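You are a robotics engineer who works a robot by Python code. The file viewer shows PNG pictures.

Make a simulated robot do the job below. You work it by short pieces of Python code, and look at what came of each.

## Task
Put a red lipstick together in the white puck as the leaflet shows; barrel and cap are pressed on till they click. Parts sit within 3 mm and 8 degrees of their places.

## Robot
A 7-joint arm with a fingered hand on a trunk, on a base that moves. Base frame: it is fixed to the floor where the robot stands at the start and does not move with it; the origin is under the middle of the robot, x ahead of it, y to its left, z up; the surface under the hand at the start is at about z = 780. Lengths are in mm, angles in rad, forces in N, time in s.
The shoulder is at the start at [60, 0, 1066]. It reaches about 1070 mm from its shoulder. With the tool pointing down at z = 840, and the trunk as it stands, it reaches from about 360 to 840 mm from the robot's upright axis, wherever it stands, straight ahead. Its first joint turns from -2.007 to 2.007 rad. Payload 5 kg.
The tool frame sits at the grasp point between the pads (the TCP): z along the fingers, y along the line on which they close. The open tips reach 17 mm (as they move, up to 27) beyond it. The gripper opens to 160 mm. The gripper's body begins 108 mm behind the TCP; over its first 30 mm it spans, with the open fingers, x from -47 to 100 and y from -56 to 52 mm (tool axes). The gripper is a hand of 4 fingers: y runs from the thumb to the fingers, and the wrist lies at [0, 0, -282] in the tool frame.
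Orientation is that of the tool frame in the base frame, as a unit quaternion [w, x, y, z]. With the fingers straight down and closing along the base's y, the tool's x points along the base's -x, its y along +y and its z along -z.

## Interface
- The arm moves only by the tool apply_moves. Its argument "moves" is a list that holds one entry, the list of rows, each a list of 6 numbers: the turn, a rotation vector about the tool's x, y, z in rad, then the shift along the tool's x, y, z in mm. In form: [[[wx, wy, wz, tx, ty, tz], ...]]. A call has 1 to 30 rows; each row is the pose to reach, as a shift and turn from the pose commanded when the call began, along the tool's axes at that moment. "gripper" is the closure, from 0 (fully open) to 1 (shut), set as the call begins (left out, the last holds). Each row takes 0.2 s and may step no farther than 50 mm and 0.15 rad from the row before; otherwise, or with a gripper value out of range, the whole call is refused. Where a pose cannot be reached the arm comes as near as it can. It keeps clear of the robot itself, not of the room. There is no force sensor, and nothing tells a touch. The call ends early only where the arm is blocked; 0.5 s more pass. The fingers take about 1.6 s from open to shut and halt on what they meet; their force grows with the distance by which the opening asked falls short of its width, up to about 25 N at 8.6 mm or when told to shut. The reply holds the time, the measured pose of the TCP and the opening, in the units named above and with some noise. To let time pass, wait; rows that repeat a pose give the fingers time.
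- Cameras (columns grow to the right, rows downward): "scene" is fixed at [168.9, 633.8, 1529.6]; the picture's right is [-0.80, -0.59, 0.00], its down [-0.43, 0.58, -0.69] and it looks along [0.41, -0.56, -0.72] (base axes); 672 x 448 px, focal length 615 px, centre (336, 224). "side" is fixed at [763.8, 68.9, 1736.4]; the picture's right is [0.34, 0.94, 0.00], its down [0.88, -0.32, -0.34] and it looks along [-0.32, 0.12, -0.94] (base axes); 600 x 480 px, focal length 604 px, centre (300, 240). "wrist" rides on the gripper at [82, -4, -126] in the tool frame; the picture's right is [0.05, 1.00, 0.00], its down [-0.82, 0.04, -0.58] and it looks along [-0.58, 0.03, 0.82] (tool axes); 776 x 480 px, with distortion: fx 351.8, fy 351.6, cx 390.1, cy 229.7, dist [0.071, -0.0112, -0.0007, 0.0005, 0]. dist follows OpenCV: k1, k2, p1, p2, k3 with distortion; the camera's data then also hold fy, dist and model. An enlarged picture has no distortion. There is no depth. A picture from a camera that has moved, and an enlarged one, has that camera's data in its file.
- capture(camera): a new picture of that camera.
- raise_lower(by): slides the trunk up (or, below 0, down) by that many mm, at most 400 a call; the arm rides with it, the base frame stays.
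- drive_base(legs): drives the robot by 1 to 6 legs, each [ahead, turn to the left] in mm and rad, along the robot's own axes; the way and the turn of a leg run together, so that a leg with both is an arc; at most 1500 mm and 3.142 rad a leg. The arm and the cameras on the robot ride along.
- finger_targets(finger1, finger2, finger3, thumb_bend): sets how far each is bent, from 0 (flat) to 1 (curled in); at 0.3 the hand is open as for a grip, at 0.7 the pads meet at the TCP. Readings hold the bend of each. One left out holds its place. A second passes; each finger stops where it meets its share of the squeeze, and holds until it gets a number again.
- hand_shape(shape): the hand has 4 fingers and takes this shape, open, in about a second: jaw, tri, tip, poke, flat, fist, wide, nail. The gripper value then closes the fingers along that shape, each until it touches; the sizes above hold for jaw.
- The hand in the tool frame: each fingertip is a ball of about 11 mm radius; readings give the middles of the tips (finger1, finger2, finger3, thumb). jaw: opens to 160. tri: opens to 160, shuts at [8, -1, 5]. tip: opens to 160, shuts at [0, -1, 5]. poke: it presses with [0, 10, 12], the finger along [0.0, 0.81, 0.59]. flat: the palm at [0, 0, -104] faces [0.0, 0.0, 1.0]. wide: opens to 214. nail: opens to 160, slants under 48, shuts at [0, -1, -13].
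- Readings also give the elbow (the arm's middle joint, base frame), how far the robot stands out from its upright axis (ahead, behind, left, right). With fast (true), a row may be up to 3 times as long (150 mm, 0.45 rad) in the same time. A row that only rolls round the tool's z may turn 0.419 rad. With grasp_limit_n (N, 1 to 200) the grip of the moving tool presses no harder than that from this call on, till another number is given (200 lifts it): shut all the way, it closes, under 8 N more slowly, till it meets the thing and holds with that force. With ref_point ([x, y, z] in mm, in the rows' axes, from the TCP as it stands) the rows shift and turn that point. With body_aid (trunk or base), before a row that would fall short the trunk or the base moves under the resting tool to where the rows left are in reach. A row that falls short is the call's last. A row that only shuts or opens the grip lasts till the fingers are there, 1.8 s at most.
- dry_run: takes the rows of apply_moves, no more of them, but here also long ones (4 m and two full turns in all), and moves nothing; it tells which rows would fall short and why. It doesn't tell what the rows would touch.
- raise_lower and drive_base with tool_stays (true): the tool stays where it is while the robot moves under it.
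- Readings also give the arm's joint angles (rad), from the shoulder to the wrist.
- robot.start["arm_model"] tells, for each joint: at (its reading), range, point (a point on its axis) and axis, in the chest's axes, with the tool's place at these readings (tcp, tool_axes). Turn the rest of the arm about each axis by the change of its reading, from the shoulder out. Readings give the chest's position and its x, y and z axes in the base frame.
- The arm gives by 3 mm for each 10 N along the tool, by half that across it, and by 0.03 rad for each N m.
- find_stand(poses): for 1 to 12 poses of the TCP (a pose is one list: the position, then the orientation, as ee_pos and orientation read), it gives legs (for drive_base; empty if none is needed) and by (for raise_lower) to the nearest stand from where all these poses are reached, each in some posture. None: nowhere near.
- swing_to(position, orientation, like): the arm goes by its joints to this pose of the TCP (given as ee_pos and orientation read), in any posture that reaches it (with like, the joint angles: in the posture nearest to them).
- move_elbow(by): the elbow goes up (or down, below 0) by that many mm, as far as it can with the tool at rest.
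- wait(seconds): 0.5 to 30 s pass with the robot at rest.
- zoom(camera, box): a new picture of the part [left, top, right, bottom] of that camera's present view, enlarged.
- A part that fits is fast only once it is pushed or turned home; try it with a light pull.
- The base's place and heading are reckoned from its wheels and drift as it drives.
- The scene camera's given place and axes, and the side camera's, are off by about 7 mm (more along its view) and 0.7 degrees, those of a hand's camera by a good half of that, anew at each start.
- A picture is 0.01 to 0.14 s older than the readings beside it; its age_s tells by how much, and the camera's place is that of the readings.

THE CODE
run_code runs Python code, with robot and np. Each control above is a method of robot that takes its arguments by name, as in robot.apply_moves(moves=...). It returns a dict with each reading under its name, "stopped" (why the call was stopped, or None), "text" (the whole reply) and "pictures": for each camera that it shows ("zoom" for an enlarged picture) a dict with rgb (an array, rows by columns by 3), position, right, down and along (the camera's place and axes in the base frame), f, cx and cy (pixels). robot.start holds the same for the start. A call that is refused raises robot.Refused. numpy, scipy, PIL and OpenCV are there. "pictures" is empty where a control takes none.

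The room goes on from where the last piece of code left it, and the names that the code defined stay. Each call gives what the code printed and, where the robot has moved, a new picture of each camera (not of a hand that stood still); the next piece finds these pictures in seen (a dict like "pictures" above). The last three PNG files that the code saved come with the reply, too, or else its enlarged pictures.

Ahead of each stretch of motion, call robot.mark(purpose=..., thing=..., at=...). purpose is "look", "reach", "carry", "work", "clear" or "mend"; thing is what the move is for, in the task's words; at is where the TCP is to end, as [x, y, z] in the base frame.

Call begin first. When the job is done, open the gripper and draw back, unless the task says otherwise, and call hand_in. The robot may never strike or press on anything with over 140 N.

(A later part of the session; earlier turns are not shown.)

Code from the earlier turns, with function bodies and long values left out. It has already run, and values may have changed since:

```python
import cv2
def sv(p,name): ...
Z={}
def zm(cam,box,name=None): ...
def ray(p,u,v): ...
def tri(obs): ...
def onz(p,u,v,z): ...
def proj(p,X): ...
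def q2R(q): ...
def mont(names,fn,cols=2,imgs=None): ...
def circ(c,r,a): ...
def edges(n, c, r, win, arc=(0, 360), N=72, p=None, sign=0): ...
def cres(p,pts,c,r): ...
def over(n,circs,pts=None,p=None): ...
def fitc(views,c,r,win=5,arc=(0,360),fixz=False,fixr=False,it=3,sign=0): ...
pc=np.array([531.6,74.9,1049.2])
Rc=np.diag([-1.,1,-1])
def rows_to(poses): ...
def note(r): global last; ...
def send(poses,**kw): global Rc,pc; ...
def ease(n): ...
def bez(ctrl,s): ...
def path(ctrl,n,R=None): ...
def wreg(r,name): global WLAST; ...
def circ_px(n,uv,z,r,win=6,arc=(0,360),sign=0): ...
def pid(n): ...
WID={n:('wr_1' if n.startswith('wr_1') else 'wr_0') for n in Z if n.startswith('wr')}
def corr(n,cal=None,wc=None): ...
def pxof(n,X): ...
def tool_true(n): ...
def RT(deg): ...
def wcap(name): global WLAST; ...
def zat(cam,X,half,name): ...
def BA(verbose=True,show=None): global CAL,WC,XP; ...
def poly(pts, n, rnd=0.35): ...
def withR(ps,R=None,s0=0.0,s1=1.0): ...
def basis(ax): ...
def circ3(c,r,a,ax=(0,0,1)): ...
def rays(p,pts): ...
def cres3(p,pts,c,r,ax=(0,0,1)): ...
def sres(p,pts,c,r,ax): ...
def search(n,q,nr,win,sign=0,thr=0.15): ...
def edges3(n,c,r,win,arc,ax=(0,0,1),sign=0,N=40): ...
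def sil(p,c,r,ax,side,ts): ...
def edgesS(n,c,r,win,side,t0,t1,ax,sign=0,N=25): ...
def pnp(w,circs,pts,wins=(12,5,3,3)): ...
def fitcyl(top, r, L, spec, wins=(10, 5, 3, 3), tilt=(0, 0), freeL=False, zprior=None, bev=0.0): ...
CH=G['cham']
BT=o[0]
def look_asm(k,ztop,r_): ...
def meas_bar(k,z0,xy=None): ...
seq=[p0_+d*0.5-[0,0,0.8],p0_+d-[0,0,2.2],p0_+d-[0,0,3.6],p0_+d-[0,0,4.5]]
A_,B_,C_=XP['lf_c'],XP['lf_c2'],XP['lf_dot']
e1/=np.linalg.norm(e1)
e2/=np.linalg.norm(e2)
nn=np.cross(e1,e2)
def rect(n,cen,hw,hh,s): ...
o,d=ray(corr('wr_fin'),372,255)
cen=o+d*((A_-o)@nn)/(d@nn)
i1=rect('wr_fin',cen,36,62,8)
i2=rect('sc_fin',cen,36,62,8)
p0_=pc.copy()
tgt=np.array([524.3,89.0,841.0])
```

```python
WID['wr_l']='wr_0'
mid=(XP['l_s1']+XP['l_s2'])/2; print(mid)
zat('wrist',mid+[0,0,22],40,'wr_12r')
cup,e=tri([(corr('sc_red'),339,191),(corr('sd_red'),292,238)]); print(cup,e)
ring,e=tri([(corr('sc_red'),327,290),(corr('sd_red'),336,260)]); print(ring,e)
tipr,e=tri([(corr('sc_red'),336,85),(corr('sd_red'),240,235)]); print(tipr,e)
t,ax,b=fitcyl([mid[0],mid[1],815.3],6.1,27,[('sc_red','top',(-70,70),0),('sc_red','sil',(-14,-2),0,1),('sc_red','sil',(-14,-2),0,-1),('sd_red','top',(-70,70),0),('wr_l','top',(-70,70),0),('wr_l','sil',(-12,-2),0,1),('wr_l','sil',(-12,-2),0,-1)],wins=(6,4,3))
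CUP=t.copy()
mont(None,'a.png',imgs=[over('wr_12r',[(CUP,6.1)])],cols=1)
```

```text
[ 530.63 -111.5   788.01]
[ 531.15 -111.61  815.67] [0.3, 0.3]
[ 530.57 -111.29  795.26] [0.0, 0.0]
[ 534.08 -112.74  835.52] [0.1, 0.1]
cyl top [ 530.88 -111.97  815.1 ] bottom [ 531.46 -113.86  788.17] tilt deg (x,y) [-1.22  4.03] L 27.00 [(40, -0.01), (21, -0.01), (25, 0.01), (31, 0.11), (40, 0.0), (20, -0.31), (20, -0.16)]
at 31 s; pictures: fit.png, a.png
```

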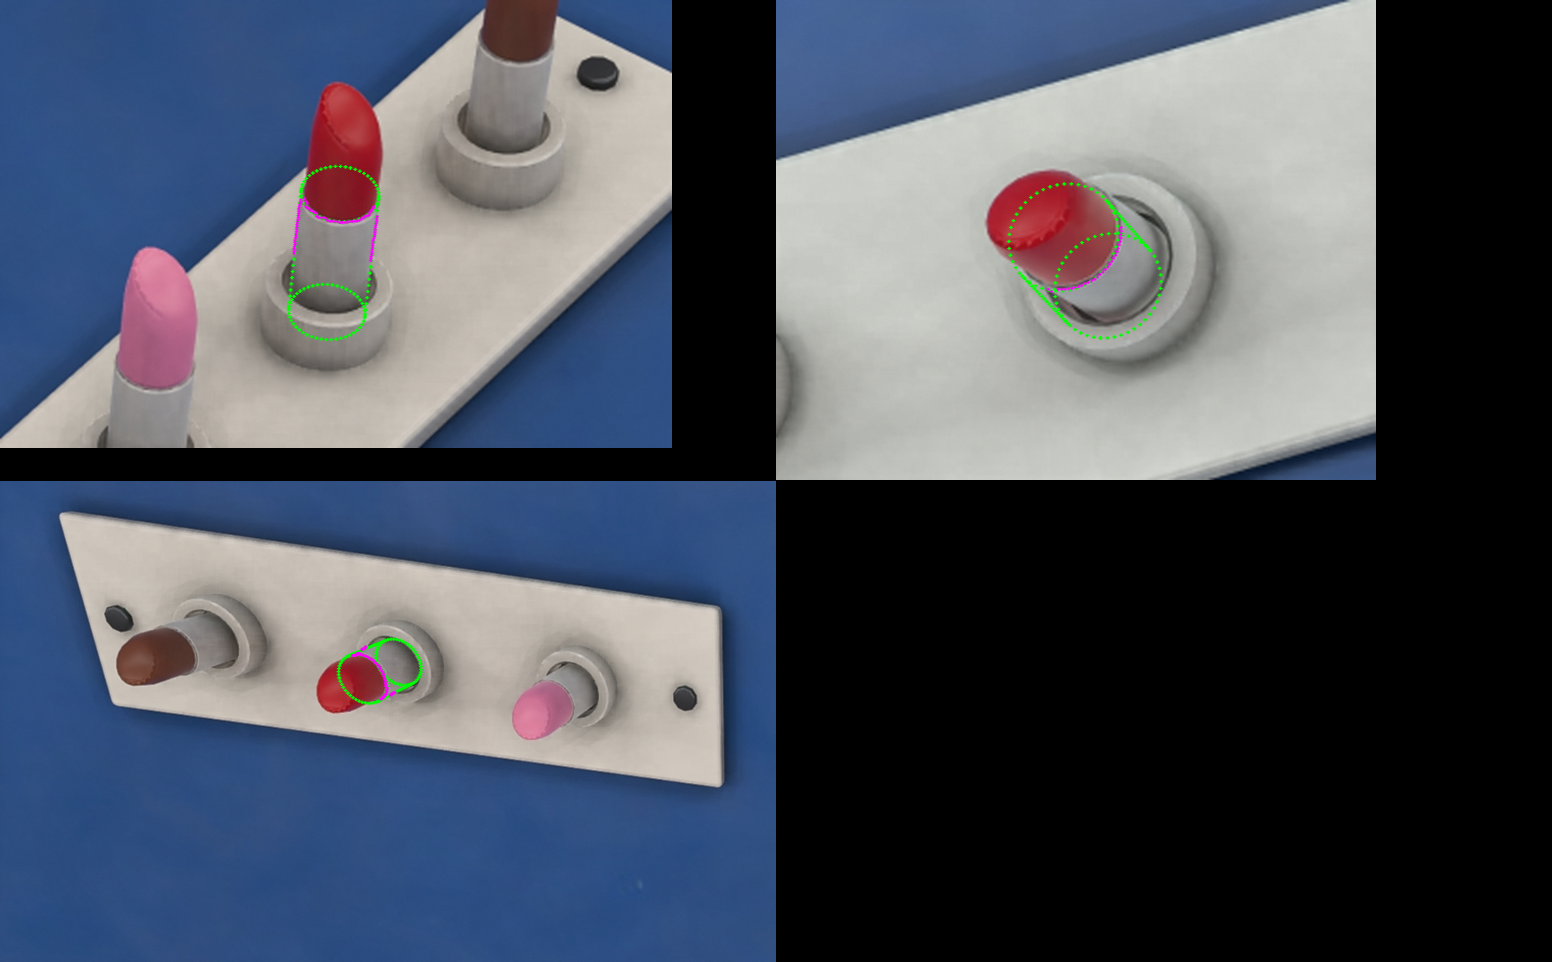

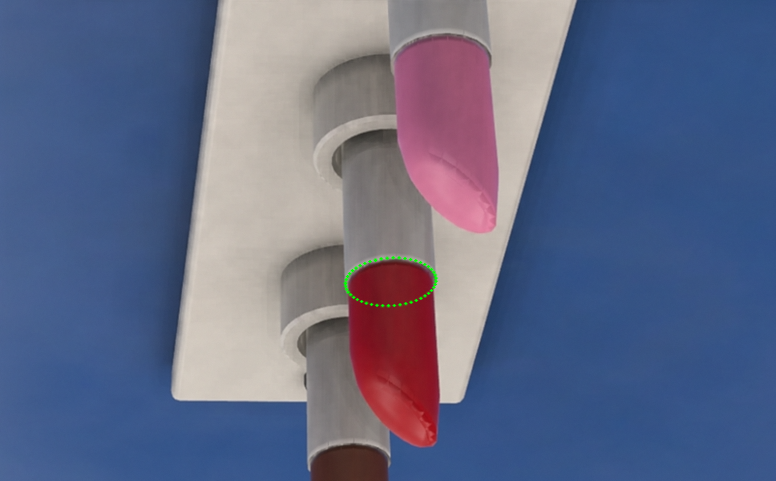

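```python
p0_=pc.copy(); tgt=np.array([524.3,89.7,837.3])
robot.mark(purpose='carry',thing='gold barrel',at=tgt.tolist())
r=send([(p0_+(tgt-p0_)*s,Rc) for s in ease(3)])
robot.mark(purpose='clear',thing='gold barrel',at=(tgt+[0,0,1]).tolist())
r=send([(pc+[0,0,0.2],Rc),(pc+[0,0,0.8],Rc)],gripper=0.8,grasp_limit_n=10)
tgt=np.array([530.6,-111.2,817.8])
robot.mark(purpose='reach',thing='red bullet',at=tgt.tolist())
ps=poly([[pc[0],pc[1],884],[tgt[0],tgt[1],884],tgt],19,rnd=0.6)
r=send(withR(ps,RT(3.5)))
wcap('wr_13')
zat('wrist',CUP+[0,0,-3],60,'wr_13a'); zat('scene',CUP,26,'sc_13'); zat('scene',BT+[0,0,6],18,'sc_13b'); zat('side',BT+[0,0,12],18,'sd_13')
top=np.array([525.1,88.85,842.0])
mont(None,'a.png',imgs=[over('wr_13a',[(CUP,6.1)]),over('sc_13',[(CUP,6.1)]),over('sc_13b',[(top,7.9),(BT,9.9)]),over('sd_13',[(top,7.9),(BT,9.9)])])
```

```text
t 32.4 cmd [524.3  89.7 837.3] ee [524.2, 88.3, 837.3] rot err [ 0.  -1.8 -1.4] w 12.2 stopped None 
 tips [[30.4, 96.3, 3.8], [-0.6, 14.5, 6.1], [-29.4, 95.4, 4.6], [-0.7, -16.5, 3.3]] bend [0.26, 0.68, 0.27, 0.67] 
 q [-0.335, 0.401, -0.159, 2.093, -0.087, 0.691, -0.059] chest [-0.1, 0.7, 1065.7]
t 34.1 cmd [524.3  89.7 838.1] ee [524.3, 89.1, 838.8] rot err [ 0.1 -1.8 -2.8] w 32.2 stopped None 
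 tips [[30.6, 120.1, -10.9], [0.0, 25.9, 6.0], [-29.6, 124.7, -14.7], [0.0, -29.5, 4.1]] bend [0.04, 0.62, 0.01, 0.62] 
 q [-0.335, 0.403, -0.159, 2.087, -0.089, 0.698, -0.063] chest [-0.2, 0.8, 1065.7]
t 38.3 cmd [ 530.6 -111.2  817.8] ee [531.2, -113.2, 818.2] rot err [ 0.1  4.5 -2.8] w 32.1 stopped None 
 tips [[29.9, 124.8, -15.0], [0.0, 25.9, 6.0], [-30.8, 124.8, -13.9], [0.0, -29.5, 4.1]] bend [0.01, 0.62, 0.01, 0.62] 
 q [0.047, 0.469, -0.227, 2.058, 0.042, 0.674, -0.597] chest [-0.2, 0.7, 1065.7]
at 38 s; pictures: scene, wrist, side, a.png
```

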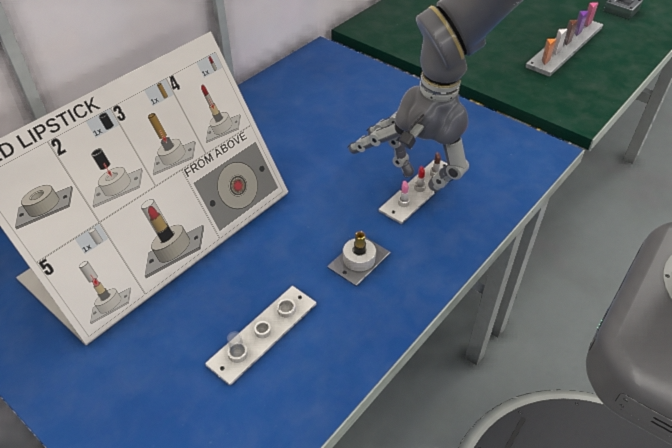

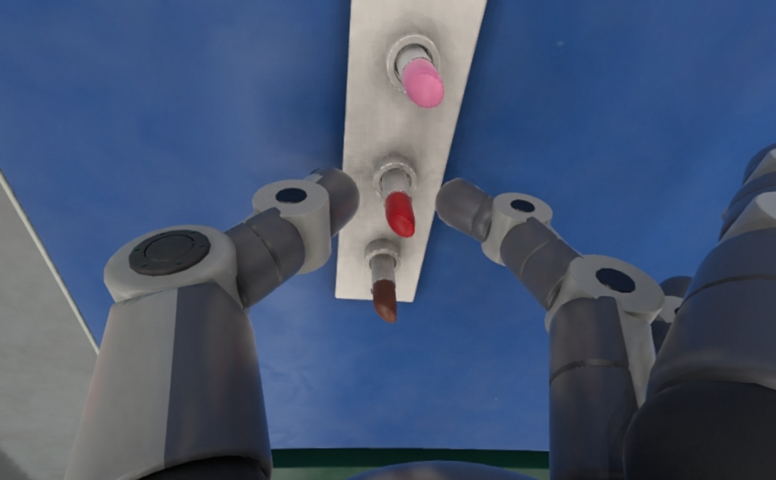

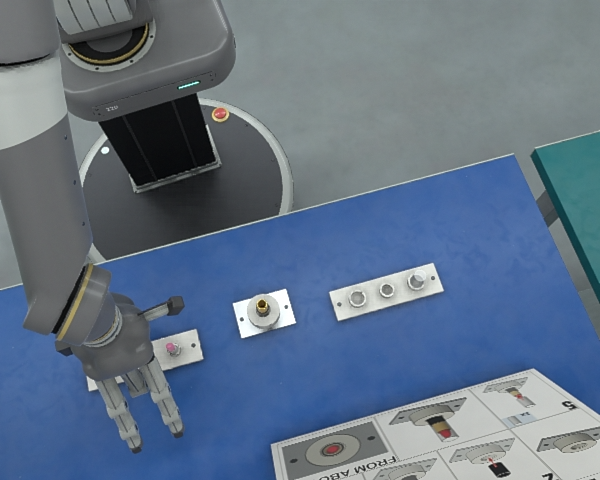

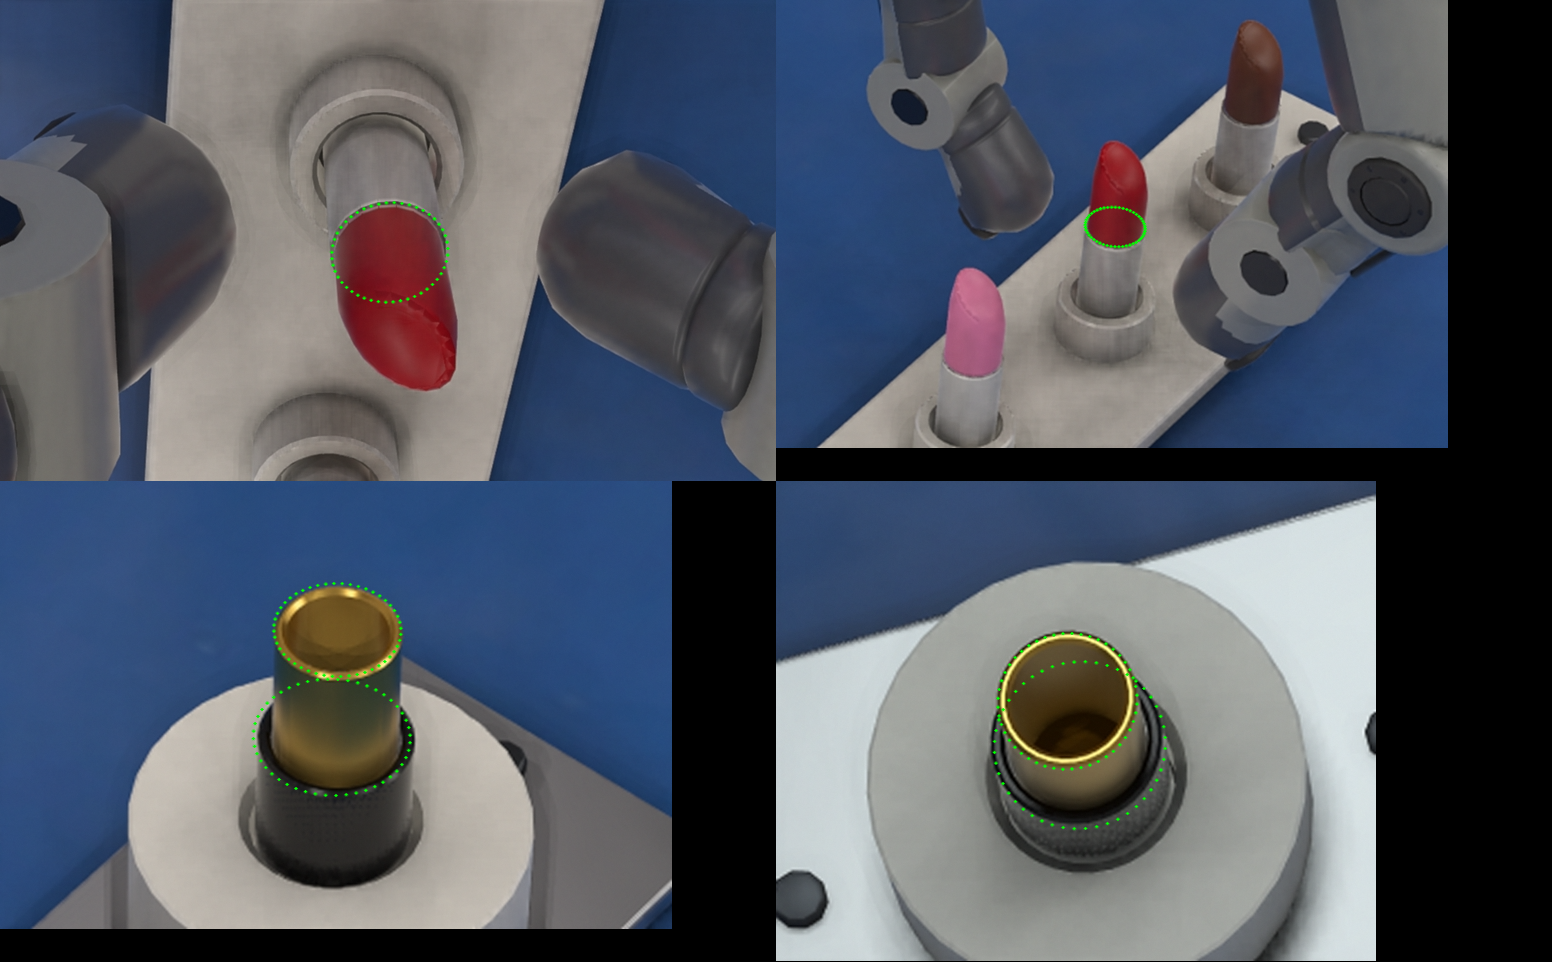

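```python
t,ax,b=fitcyl([524.9,88.8,841.6],7.9,46,[('sc_13b','top',(120,240),0),('sc_13b','sil',(-14,-2),0,1),('sc_13b','sil',(-14,-2),0,-1),('sd_13','top',(90,270),1)],wins=(4,3,3))
BRT=t.copy()
o=fitc(['sd_13','sc_13b'],[525,88.6,822.1],9.9,win=3,arc=(-100,100),sign=1); print('base top',o)
zat('wrist',XP['l_s2']+[0,10,0],40,'wr_13b'); zat('wrist',XP['l_s1']+[0,-20,0],50,'wr_13c')
print(proj(corr('wr_13b'),[XP['l_c3'],XP['l_c4']]))
mont(None,'a.png',imgs=[Z['wr_13b']['rgb'],Z['wr_13c']['rgb']])
o=circ_px('wr_13a',(389,251),815.2,6.1,win=4,arc=(-80,80))
pt,Rt=tool_true('wr_13'); print(pt,pt-pc,'cup in tool',Rt.T@(o[1]-pt))
```

```text
cyl top [524.56  88.96 841.41] bottom [526.61  87.26 795.49] tilt deg (x,y) [-2.55  2.12] L 46.00 [(40, 0.03), (21, -0.04), (23, 0.04), (39, 0.01)]
base top (array([524.84,  88.72, 823.03]), np.float64(9.947728789884636), 0.029394255384232792, [72, 72])
[[139.47 349.96]
 [601.69 374.05]]
wr_13a centre [ 530.7  -111.82  815.2 ] r 6.12 res 0.016 [72] (np.float64(387.8), np.float64(252.4))
[ 530.34 -112.53  817.55] [-0.26 -1.33 -0.25] cup in tool [0.71 0.23 2.37]
at 38 s; pictures: fit.png, a.png
```

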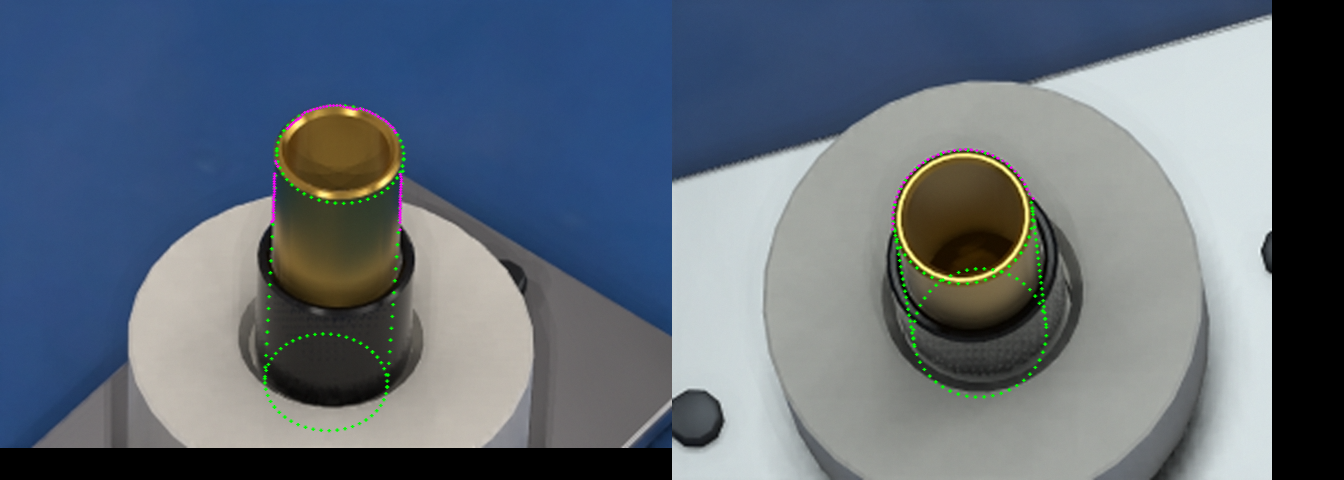

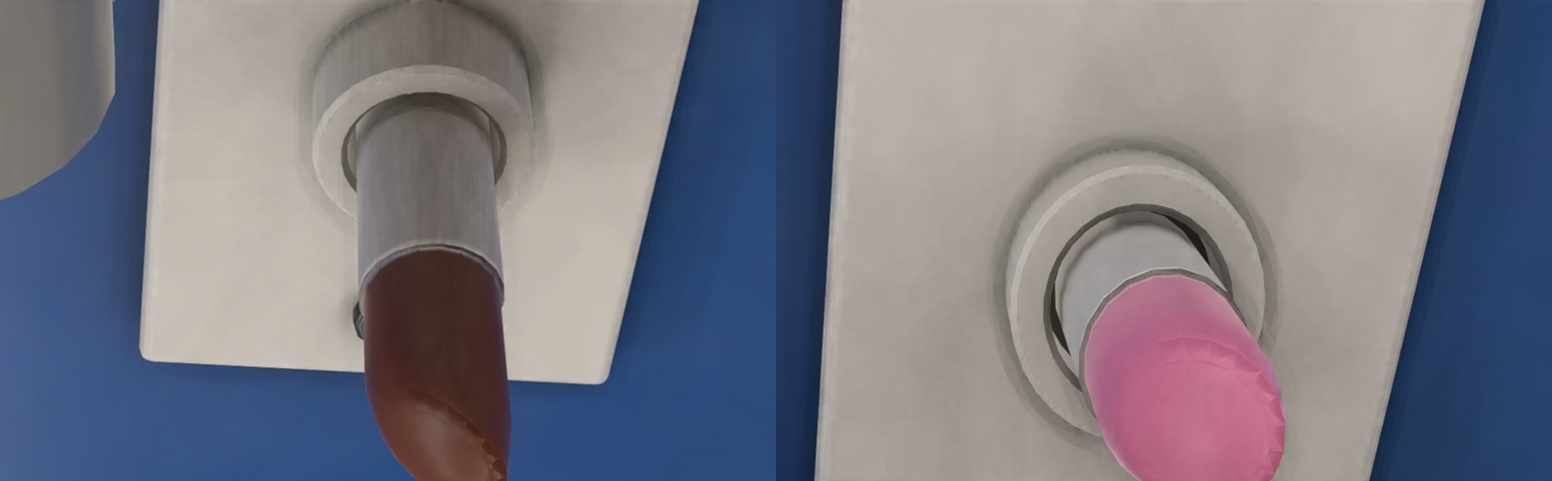

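```python
tgt=pc+[0.4,0.9,0.0]
robot.mark(purpose='reach',thing='red bullet',at=tgt.tolist())
r=send([(tgt,Rc)]*6,gripper=1.0,grasp_limit_n=6)
wcap('wr_14')
zat('wrist',CUP+[0,0,-3],50,'wr_14a'); zat('scene',CUP,22,'sc_14')
mont(None,'a.png',imgs=[over('wr_14a',[(CUP,6.1)]),over('sc_14',[(CUP,6.1)])])
```

```text
t 40.7 cmd [ 531.  -110.3  817.8] ee [532.6, -111.6, 817.5] rot err [ 0.1  4.5 -2.8] w 7.5 stopped None 
 tips [[30.3, 99.6, 3.8], [-0.1, 15.2, 6.0], [-30.8, 98.9, 2.7], [0.3, -16.1, 3.4]] bend [0.22, 0.68, 0.23, 0.69] 
 q [0.045, 0.471, -0.227, 2.056, 0.04, 0.674, -0.595] chest [-0.1, 0.7, 1065.7]
at 41 s; pictures: scene, wrist, side, a.png
```

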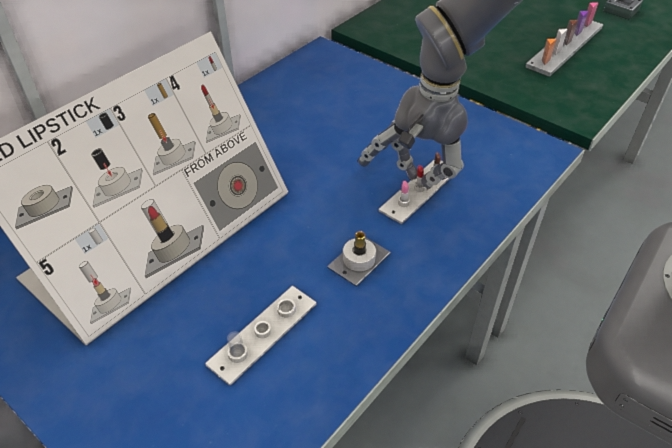

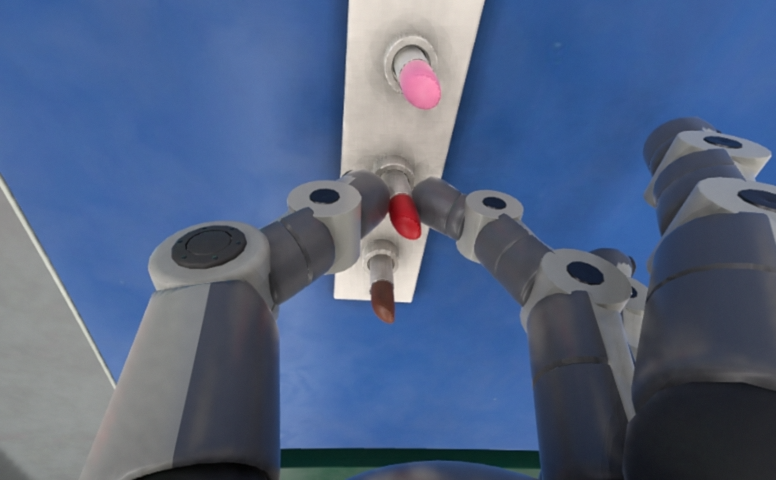

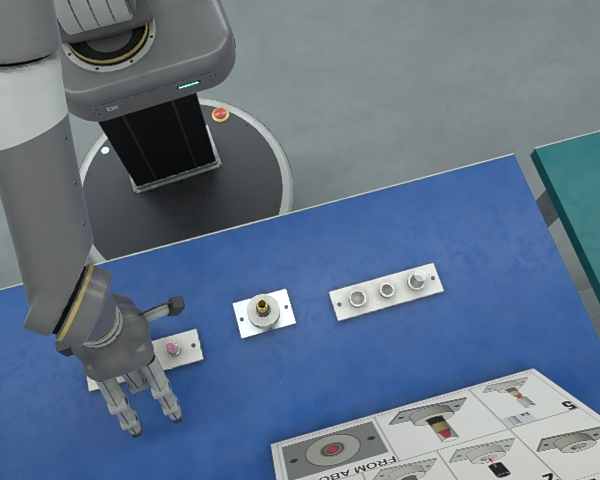

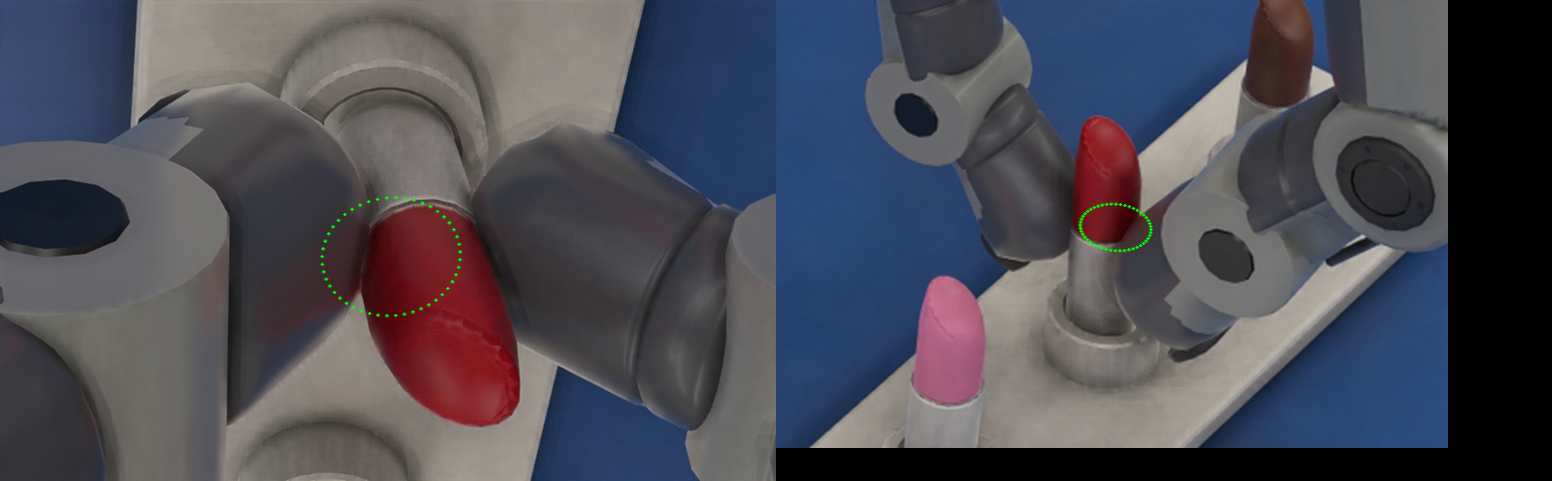

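```python
zat('wrist',XP['l_s2']+[0,10,0],40,'wr_14b'); zat('scene',CUP-[0,0,2],13,'sc_14b')
# wrist pose from the shift of the static rack between the two pictures
def track(n0,n1,Xs,half=45):
    out=[]
    for X in Xs:
        u,v=proj(corr(n0),X)[0]; u=int(round(u)); v=int(round(v))
        a=cv2.cvtColor(np.ascontiguousarray(Z[n0]['rgb']),cv2.COLOR_RGB2GRAY); b=cv2.cvtColor(np.ascontiguousarray(Z[n1]['rgb']),cv2.COLOR_RGB2GRAY)
        m=cv2.matchTemplate(b,a[v-half:v+half,u-half:u+half],cv2.TM_CCOEFF_NORMED); _,sc,_,loc=cv2.minMaxLoc(m)
        out.append((proj(corr(n0),X)[0]-[u,v]+np.array(loc)+half,sc))
    return out
tr=track('wr_13b','wr_14b',[XP['l_c3'],XP['l_c4'],np.array([527,-161.3,815.2])]); print(tr)
XP['br']=np.array([527,-161.3,815.2])
pnp('wr_14',[],[('wr_14b',k,*q[0],1) for k,q in zip(['l_c3','l_c4','br'],tr)],wins=(0,))
c0=onz(corr('wr_14a'),423,258,815.2); print(c0)
t,ax,b=fitcyl(c0,6.1,27,[('wr_14a','top',(-45,45),0),('wr_14a','sil',(-18,-8),0,1),('wr_14a','sil',(-18,-10),0,-1),('sc_14b','top',(-70,20),0),('sc_14b','sil',(-18,-3),0,-1)],wins=(8,5,3),tilt=(0.07,0))
print(tri([(corr('sc_14'),322,117),(corr('wr_14a'),497,415)]),tipr)
```

```text
[(array([142.47, 346.96]), 0.9979826807975769), (array([604.69, 371.05]), 0.9988076090812683), (array([430.  , 294.88]), 0.9705881476402283)]
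pnp wr_14 [-0.53 -0.34 -0.36] [-0.81  0.34  0.48] circ res [] pts [[0.4, 0.5], [-0.1, -0.0], [-0.3, -0.4]]
  tool [ 531.27 -111.96  817.73] off [ 0.27 -1.66 -0.07] rot [-0.79  5.06 -1.93]
[ 533.16 -112.12  815.2 ]
cyl top [ 533.46 -112.32  816.19] bottom [ 533.95 -119.16  790.08] tilt deg (x,y) [-1.06 15.  ] L 27.00 [(38, -0.03), (14, -0.1), (14, -0.05), (30, 0.02), (8, 0.12)]
(array([ 537.69, -114.17,  835.22]), [0.1, 0.1]) [ 534.08 -112.74  835.52]
at 41 s; pictures: fit.png
```

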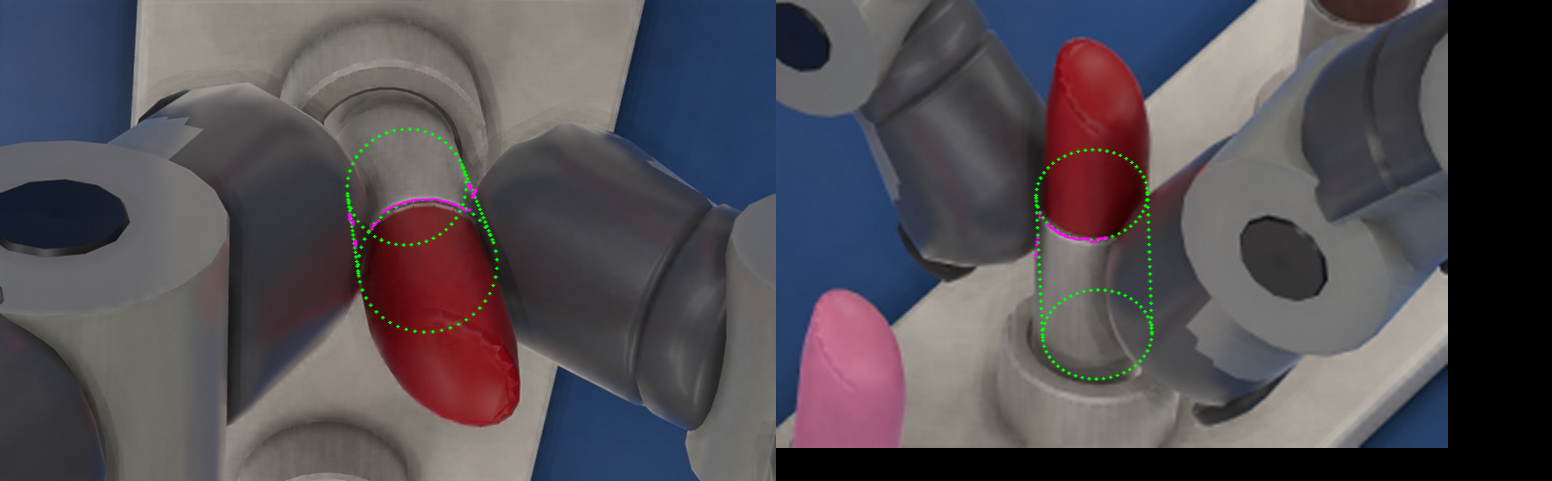

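```python
tgt=pc+[-7.7,198.8,59.7]
ps=poly([pc+[0.3,0,72],[tgt[0],tgt[1],pc[2]+78],tgt],20,rnd=0.42)
robot.mark(purpose='carry',thing='red bullet',at=tgt.tolist())
r=send(withR(ps,RT(6.5),0.3,0.8))
wcap('wr_15')
zat('wrist',BRT+[0,0,2],36,'wr_15a');zat('wrist',BRT+[0,0,34],36,'wr_15b');zat('wrist',CH[0],36,'wr_15c');zat('scene',BRT+[0,0,22],22,'sc_15')
mont(None,'a.png',imgs=[over('wr_15a',[(BRT,7.9),CH]),Z['wr_15b']['rgb'],over('wr_15c',[CH]),over('sc_15',[(BRT,7.9)])])
```

```text
t 44.8 cmd [523.3  88.5 877.5] ee [523.0, 87.5, 878.1] rot err [1.4 1.7 0.1] w 7.5 stopped None 
 tips [[29.6, 99.5, 2.9], [-0.1, 15.2, 6.0], [-30.8, 98.9, 2.7], [0.3, -16.1, 3.4]] bend [0.23, 0.68, 0.23, 0.69] 
 q [-0.353, 0.297, -0.171, 2.121, -0.129, 0.717, -0.04] chest [-0.1, 0.8, 1065.7]
at 45 s; pictures: scene, wrist, side, a.png
```

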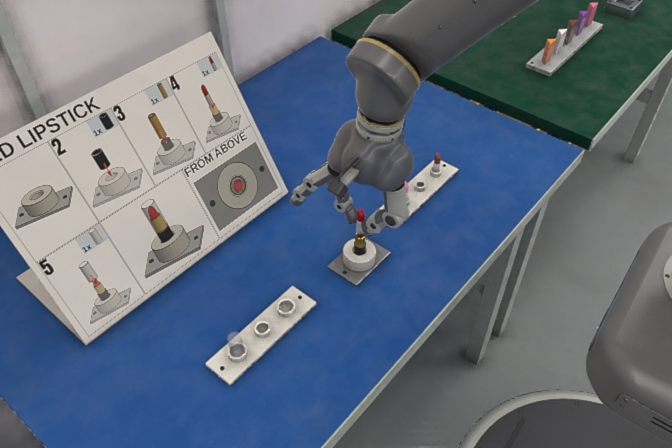

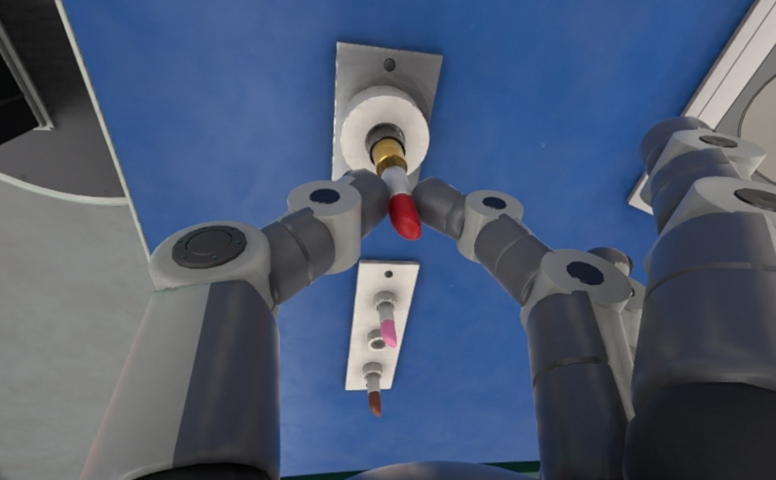

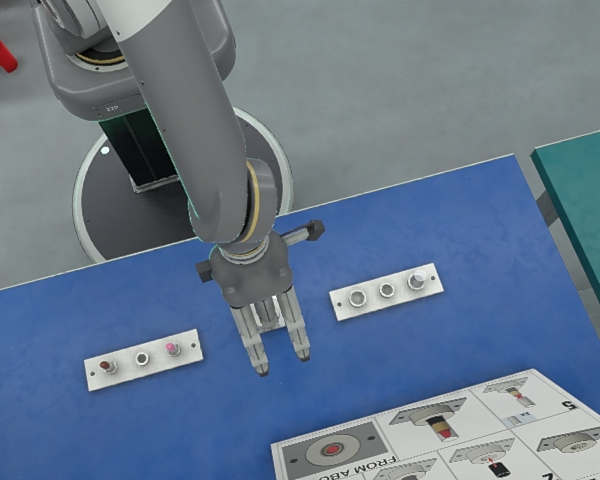

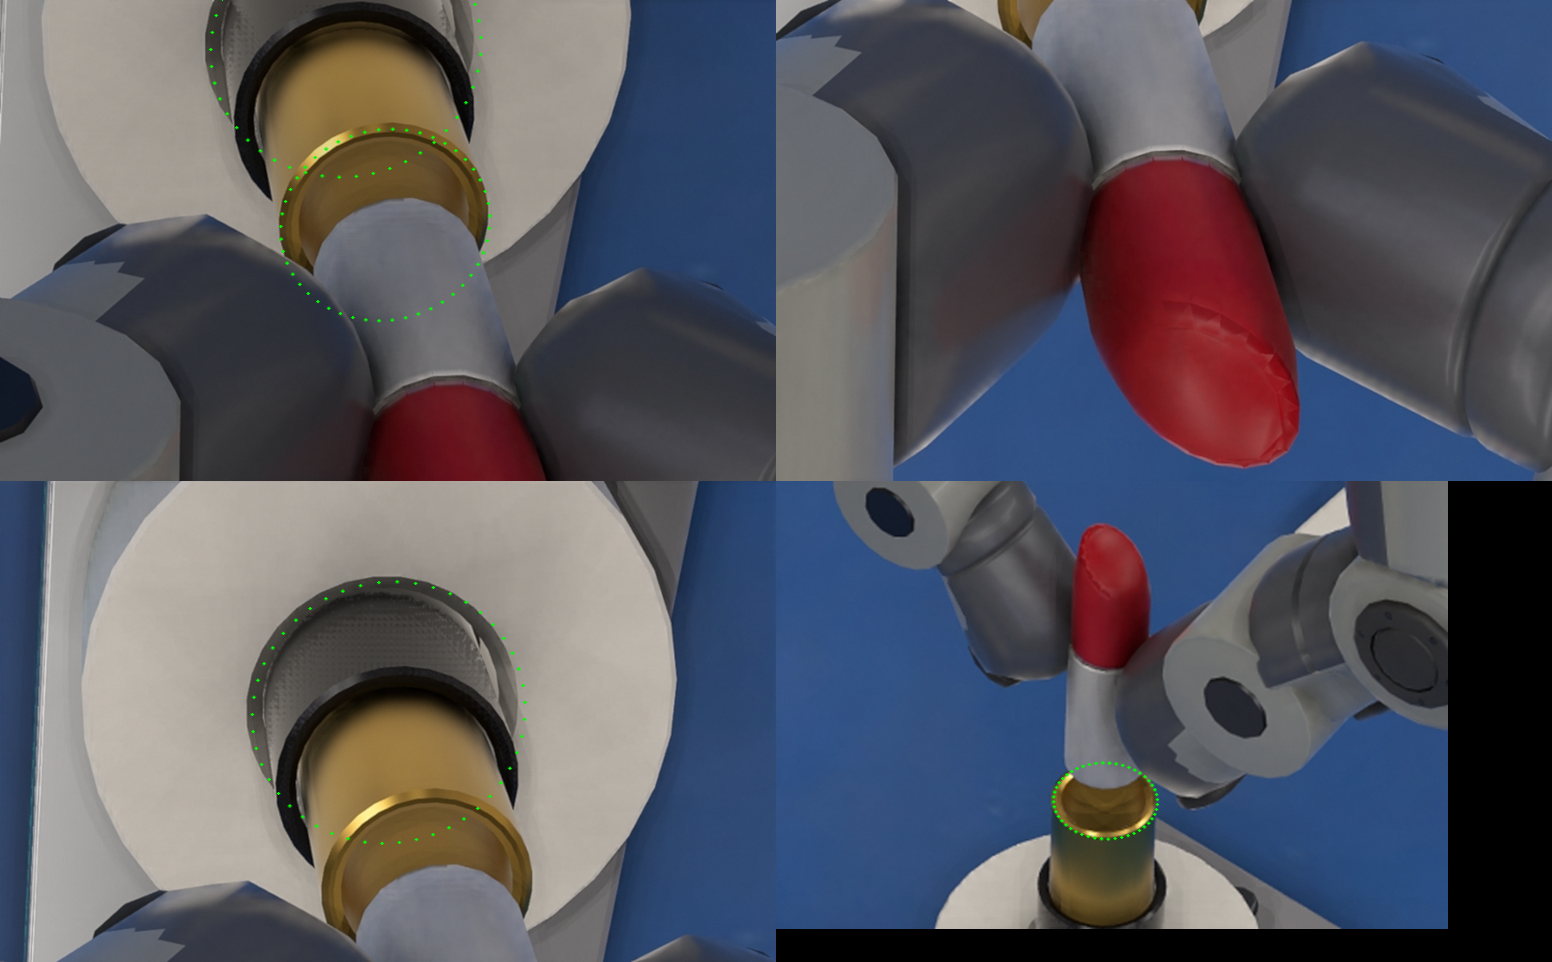

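```python
zat('scene',BRT+[0,0,12],14,'sc_15b')
pt,Rt=pnp('wr_15',[('wr_15c',CH[0],CH[1],(-95,95),1),('wr_15c',np.array([525.0,88.85,806.5]),25.9,(70,120),0),('wr_15c',np.array([525.0,88.85,806.5]),25.9,(-120,-70),0)],[],wins=(9,5,3,3))
t,ax,b=fitcyl(BRT,7.9,46,[('wr_15a','top',(-100,100),0),('sc_15b','top',(-90,90),-1),('sc_13b','top',(120,240),0),('sd_13','top',(90,270),1)],wins=(6,4,3))
BRT2=t.copy()
t,ax,b=fitcyl([524.9,88.6,875.0],6.15,26.5,[('wr_15a','top',(-45,45),1),('wr_15a','bot',(-70,70),0),('wr_15a','sil',(-25,-12),0,1),('sc_15b','top',(-70,20),0),('sc_15b','bot',(-70,60),0),('sc_15b','sil',(-22,-3),0,-1)],wins=(10,6,4,3),freeL=True)
print('bottom from mouth',b-BRT2)
```

```text
pnp wr_15 [0.3  0.17 1.78] [ 0.13 -0.47  0.11] circ res [(40, 0.014), (37, -0.004), (40, -0.007)] pts []
  tool [523.08  89.53 878.76] off [-0.22  1.03  1.26] rot [1.82 2.19 1.44]
cyl top [524.78  88.91 841.6 ] bottom [523.72  88.2  795.62] tilt deg (x,y) [1.33 0.89] L 46.00 [(33, -0.09), (35, 0.03), (40, -0.02), (38, 0.04)]
cyl top [525.03  88.8  875.79] bottom [525.02  88.61 850.14] tilt deg (x,y) [0.03 0.41] L 25.65 [(35, 0.01), (40, 0.01), (9, 0.05), (38, -0.0), (40, -0.0), (23, -0.04)]
bottom from mouth [ 0.24 -0.3   8.54]
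at 45 s; pictures: fit.png
```

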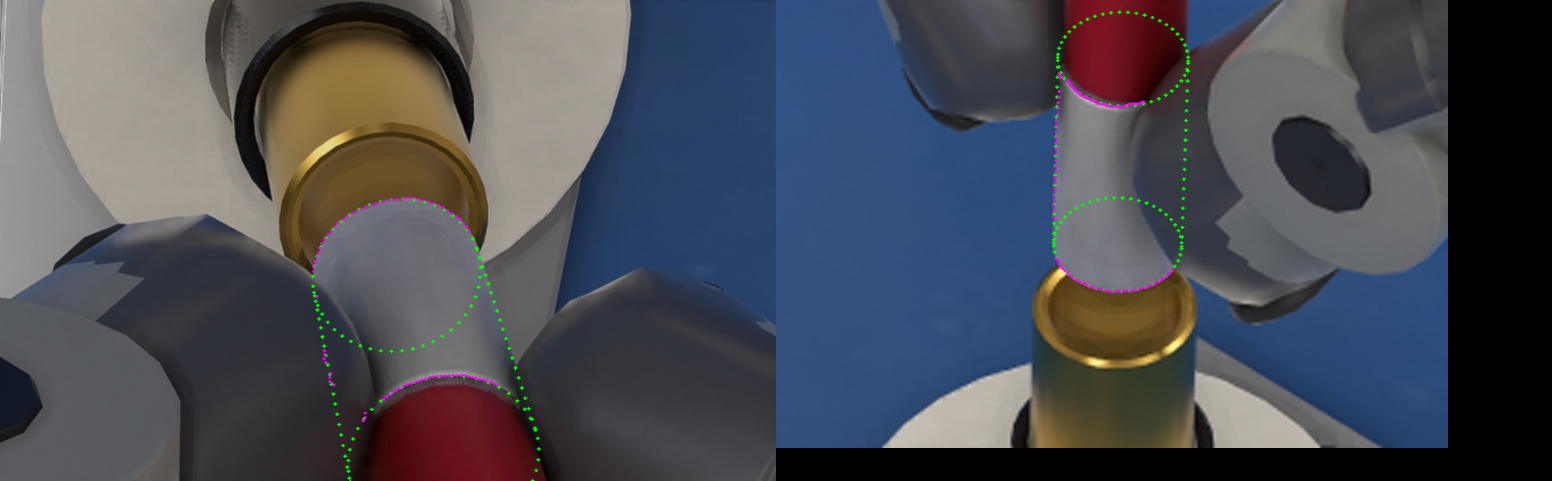

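```python
p1=pc+[-0.2,0.3,0]
dz=[1,3.5,6.5,9.5,13,17,20,21.5]
tgt=p1-[0,0,dz[-1]]
robot.mark(purpose='carry',thing='red bullet',at=tgt.tolist())
r=send([(p1-[0,0,d],Rc) for d in dz])
wcap('wr_16')
zat('wrist',BRT+[0,0,2],50,'wr_16a');zat('scene',BRT+[0,0,4],22,'sc_16')
c=np.array([524.8,88.9,854.3])
mont(None,'a.png',imgs=[over('wr_16a',[(BRT2,7.9),(c,6.15)]),over('sc_16',[(BRT2,7.9),(c,6.15)])])
```

```text
t 46.7 cmd [523.1  88.8 856. ] ee [523.0, 88.0, 855.9] rot err [1.4 1.7 0.1] w 7.5 stopped None 
 tips [[29.6, 99.5, 2.9], [-0.1, 15.2, 6.0], [-30.8, 98.9, 2.7], [0.3, -16.1, 3.4]] bend [0.23, 0.68, 0.23, 0.69] 
 q [-0.346, 0.337, -0.164, 2.135, -0.099, 0.654, -0.031] chest [-0.1, 0.8, 1065.7]
at 47 s; pictures: scene, wrist, side, a.png
```

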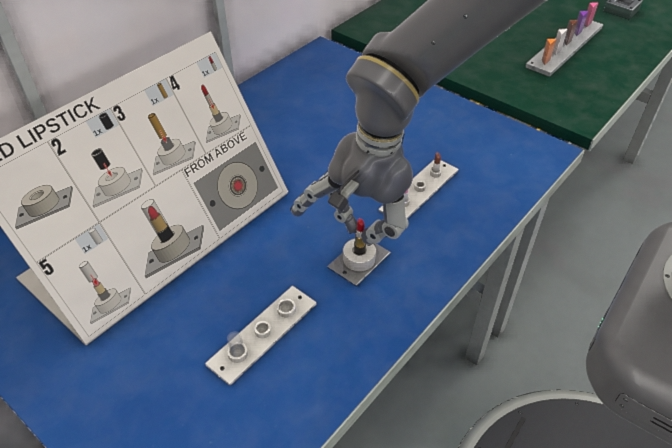

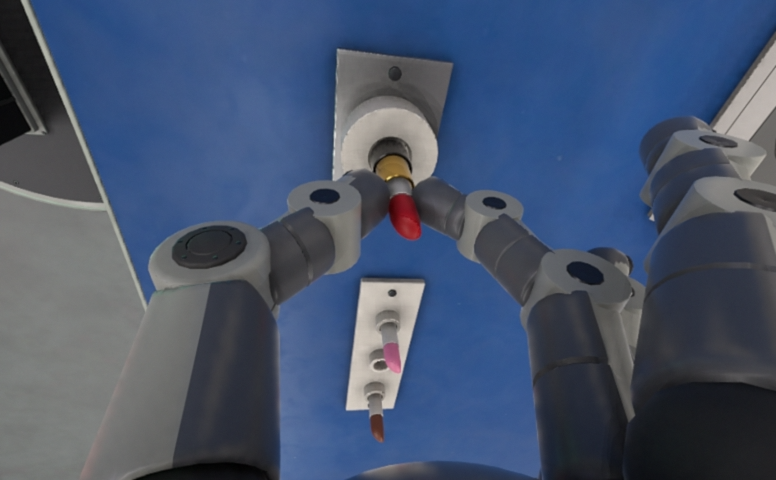

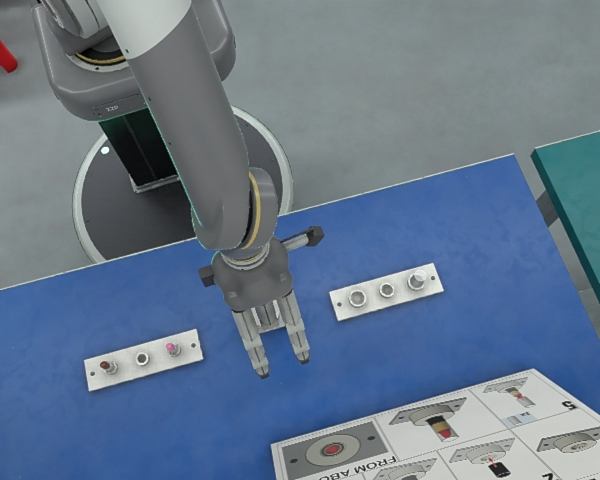

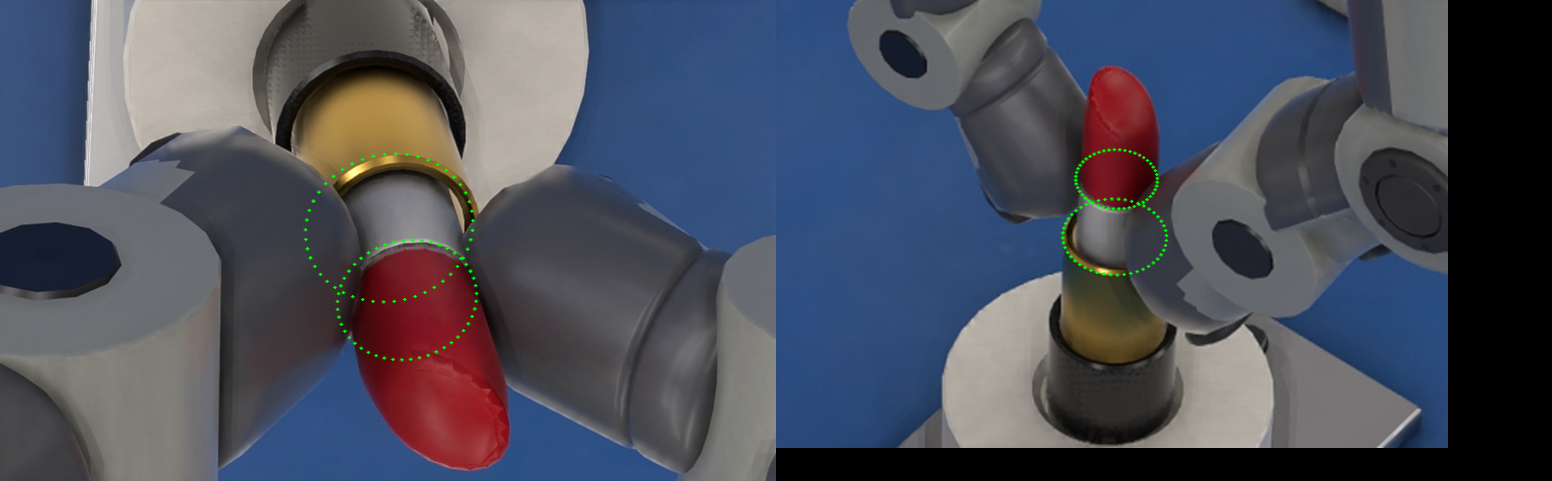

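```python
robot.mark(purpose='clear',thing='red bullet',at=pc.tolist())
r=send([(pc,Rc),(pc+[0,0,0.5],Rc)],gripper=0.77)
wcap('wr_17')
zat('wrist',BRT+[0,0,2],50,'wr_17a');zat('scene',BRT+[0,0,0],20,'sc_17')
mont(None,'a.png',imgs=[over('wr_17a',[(BRT2,7.9)]),over('sc_17',[(BRT2,7.9)])])
for z in (854,856,858,860): print(z,proj(corr('sc_17'),[528.1,87.8,z]))
```

```text
t 48.4 cmd [523.1  88.8 856.5] ee [522.4, 89.0, 856.6] rot err [ 4.2 -1.2  0.2] w 34.4 stopped None 
 tips [[29.9, 125.2, -15.2], [-0.6, 27.9, 7.3], [-29.6, 124.8, -13.8], [-0.4, -31.0, 5.1]] bend [0.01, 0.61, 0.01, 0.61] 
 q [-0.346, 0.332, -0.164, 2.138, -0.101, 0.656, -0.031] chest [-0.3, 0.8, 1065.7]
854 [[325.14 149.51]]
856 [[325.47 139.45]]
858 [[325.8  129.36]]
860 [[326.14 119.24]]
at 48 s; pictures: scene, wrist, side, a.png
```

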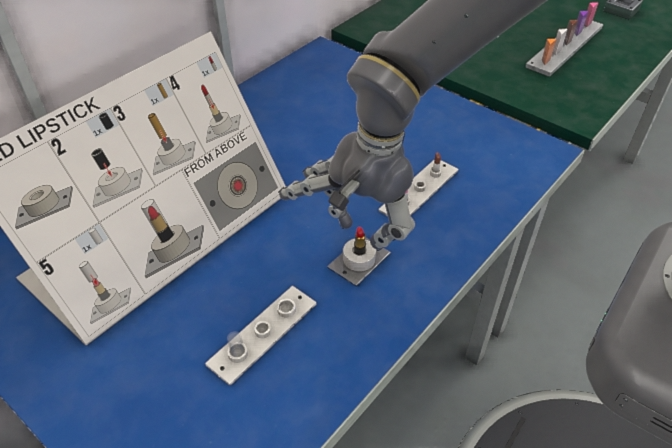

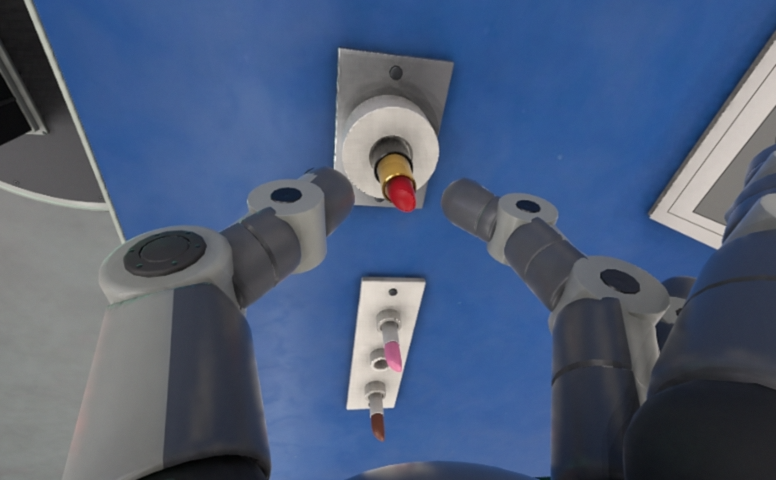

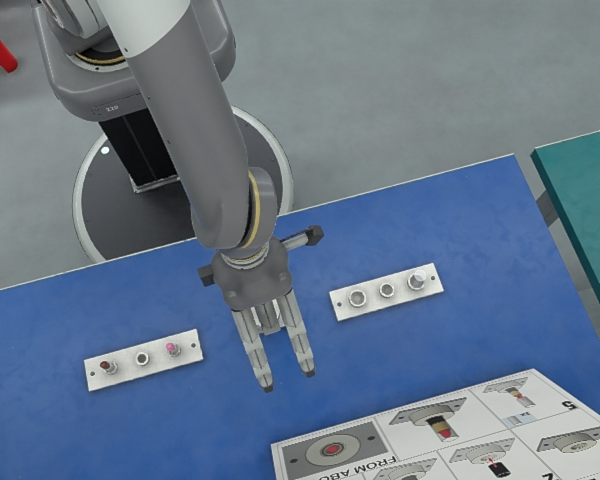

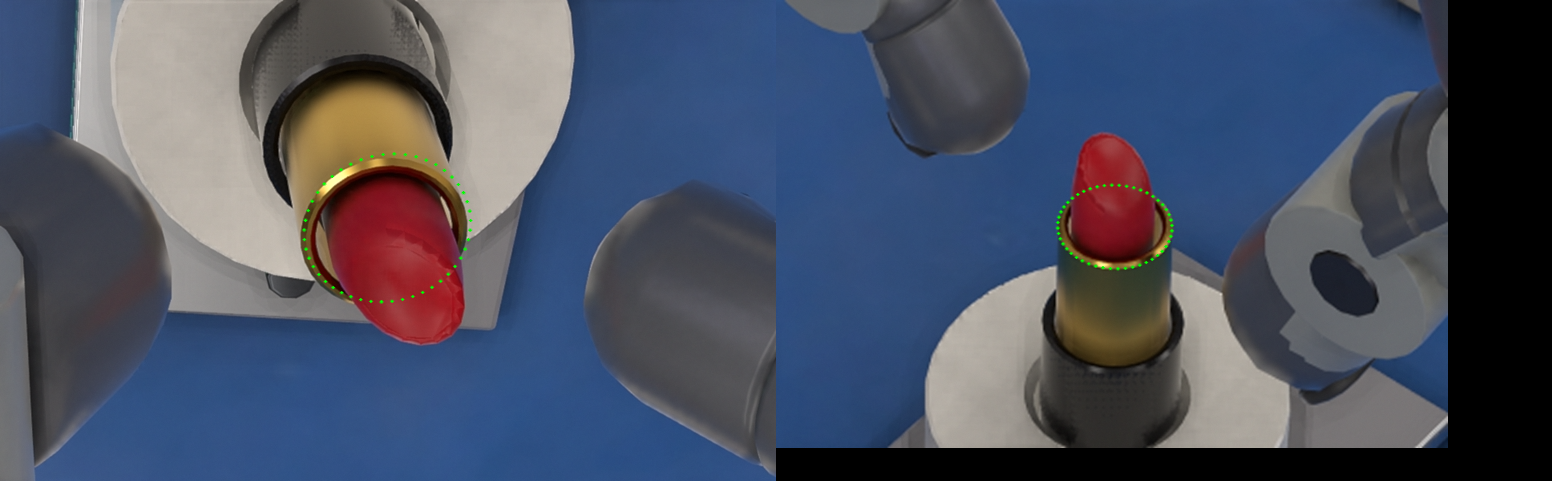

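```python
tgt=np.array([562.7,336.9,826.9])
robot.mark(purpose='reach',thing='clear cap',at=tgt.tolist())
ps=poly([[pc[0]+1,pc[1],892],[tgt[0],tgt[1],886],tgt],20,rnd=0.7)
r=send(withR(ps,RT(3.1),0.2,0.85),gripper=0.76,grasp_limit_n=10)
wcap('wr_18')
CAPT=XP['cap_top']
zat('wrist',CAPT-[0,0,15],60,'wr_18a'); zat('scene',CAPT-[0,0,12],30,'sc_18'); zat('wrist',XP['r_s2'],45,'wr_18b'); zat('wrist',XP['r_s1'],35,'wr_18c'); zat('scene',BT+[0,0,14],20,'sc_18b'); zat('side',BT+[0,0,15],18,'sd_18')
mont(None,'a.png',imgs=[over('wr_18a',[(CAPT,9.9)]),over('sc_18',[(CAPT,9.9)]),over('wr_18b',[(XP['r_s2'],3.5)]),over('wr_18c',[(XP['r_s1'],3.5)]),over('sc_18b',[(BRT2,7.9)]),over('sd_18',[(BRT2,7.9)])])
```

```text
t 52.7 cmd [562.7 336.9 826.9] ee [561.8, 335.8, 827.7] rot err [-2.7 -5.3 -4.3] w 38.8 stopped None 
 tips [[29.9, 125.2, -15.2], [0.2, 29.9, 7.2], [-29.0, 123.4, -14.1], [0.2, -32.4, 4.3]] bend [0.01, 0.6, 0.01, 0.6] 
 q [-0.689, 0.681, -0.115, 1.63, -0.188, 0.918, 0.326] chest [-0.1, 1.0, 1065.8]
at 53 s; pictures: scene, wrist, side, a.png
```

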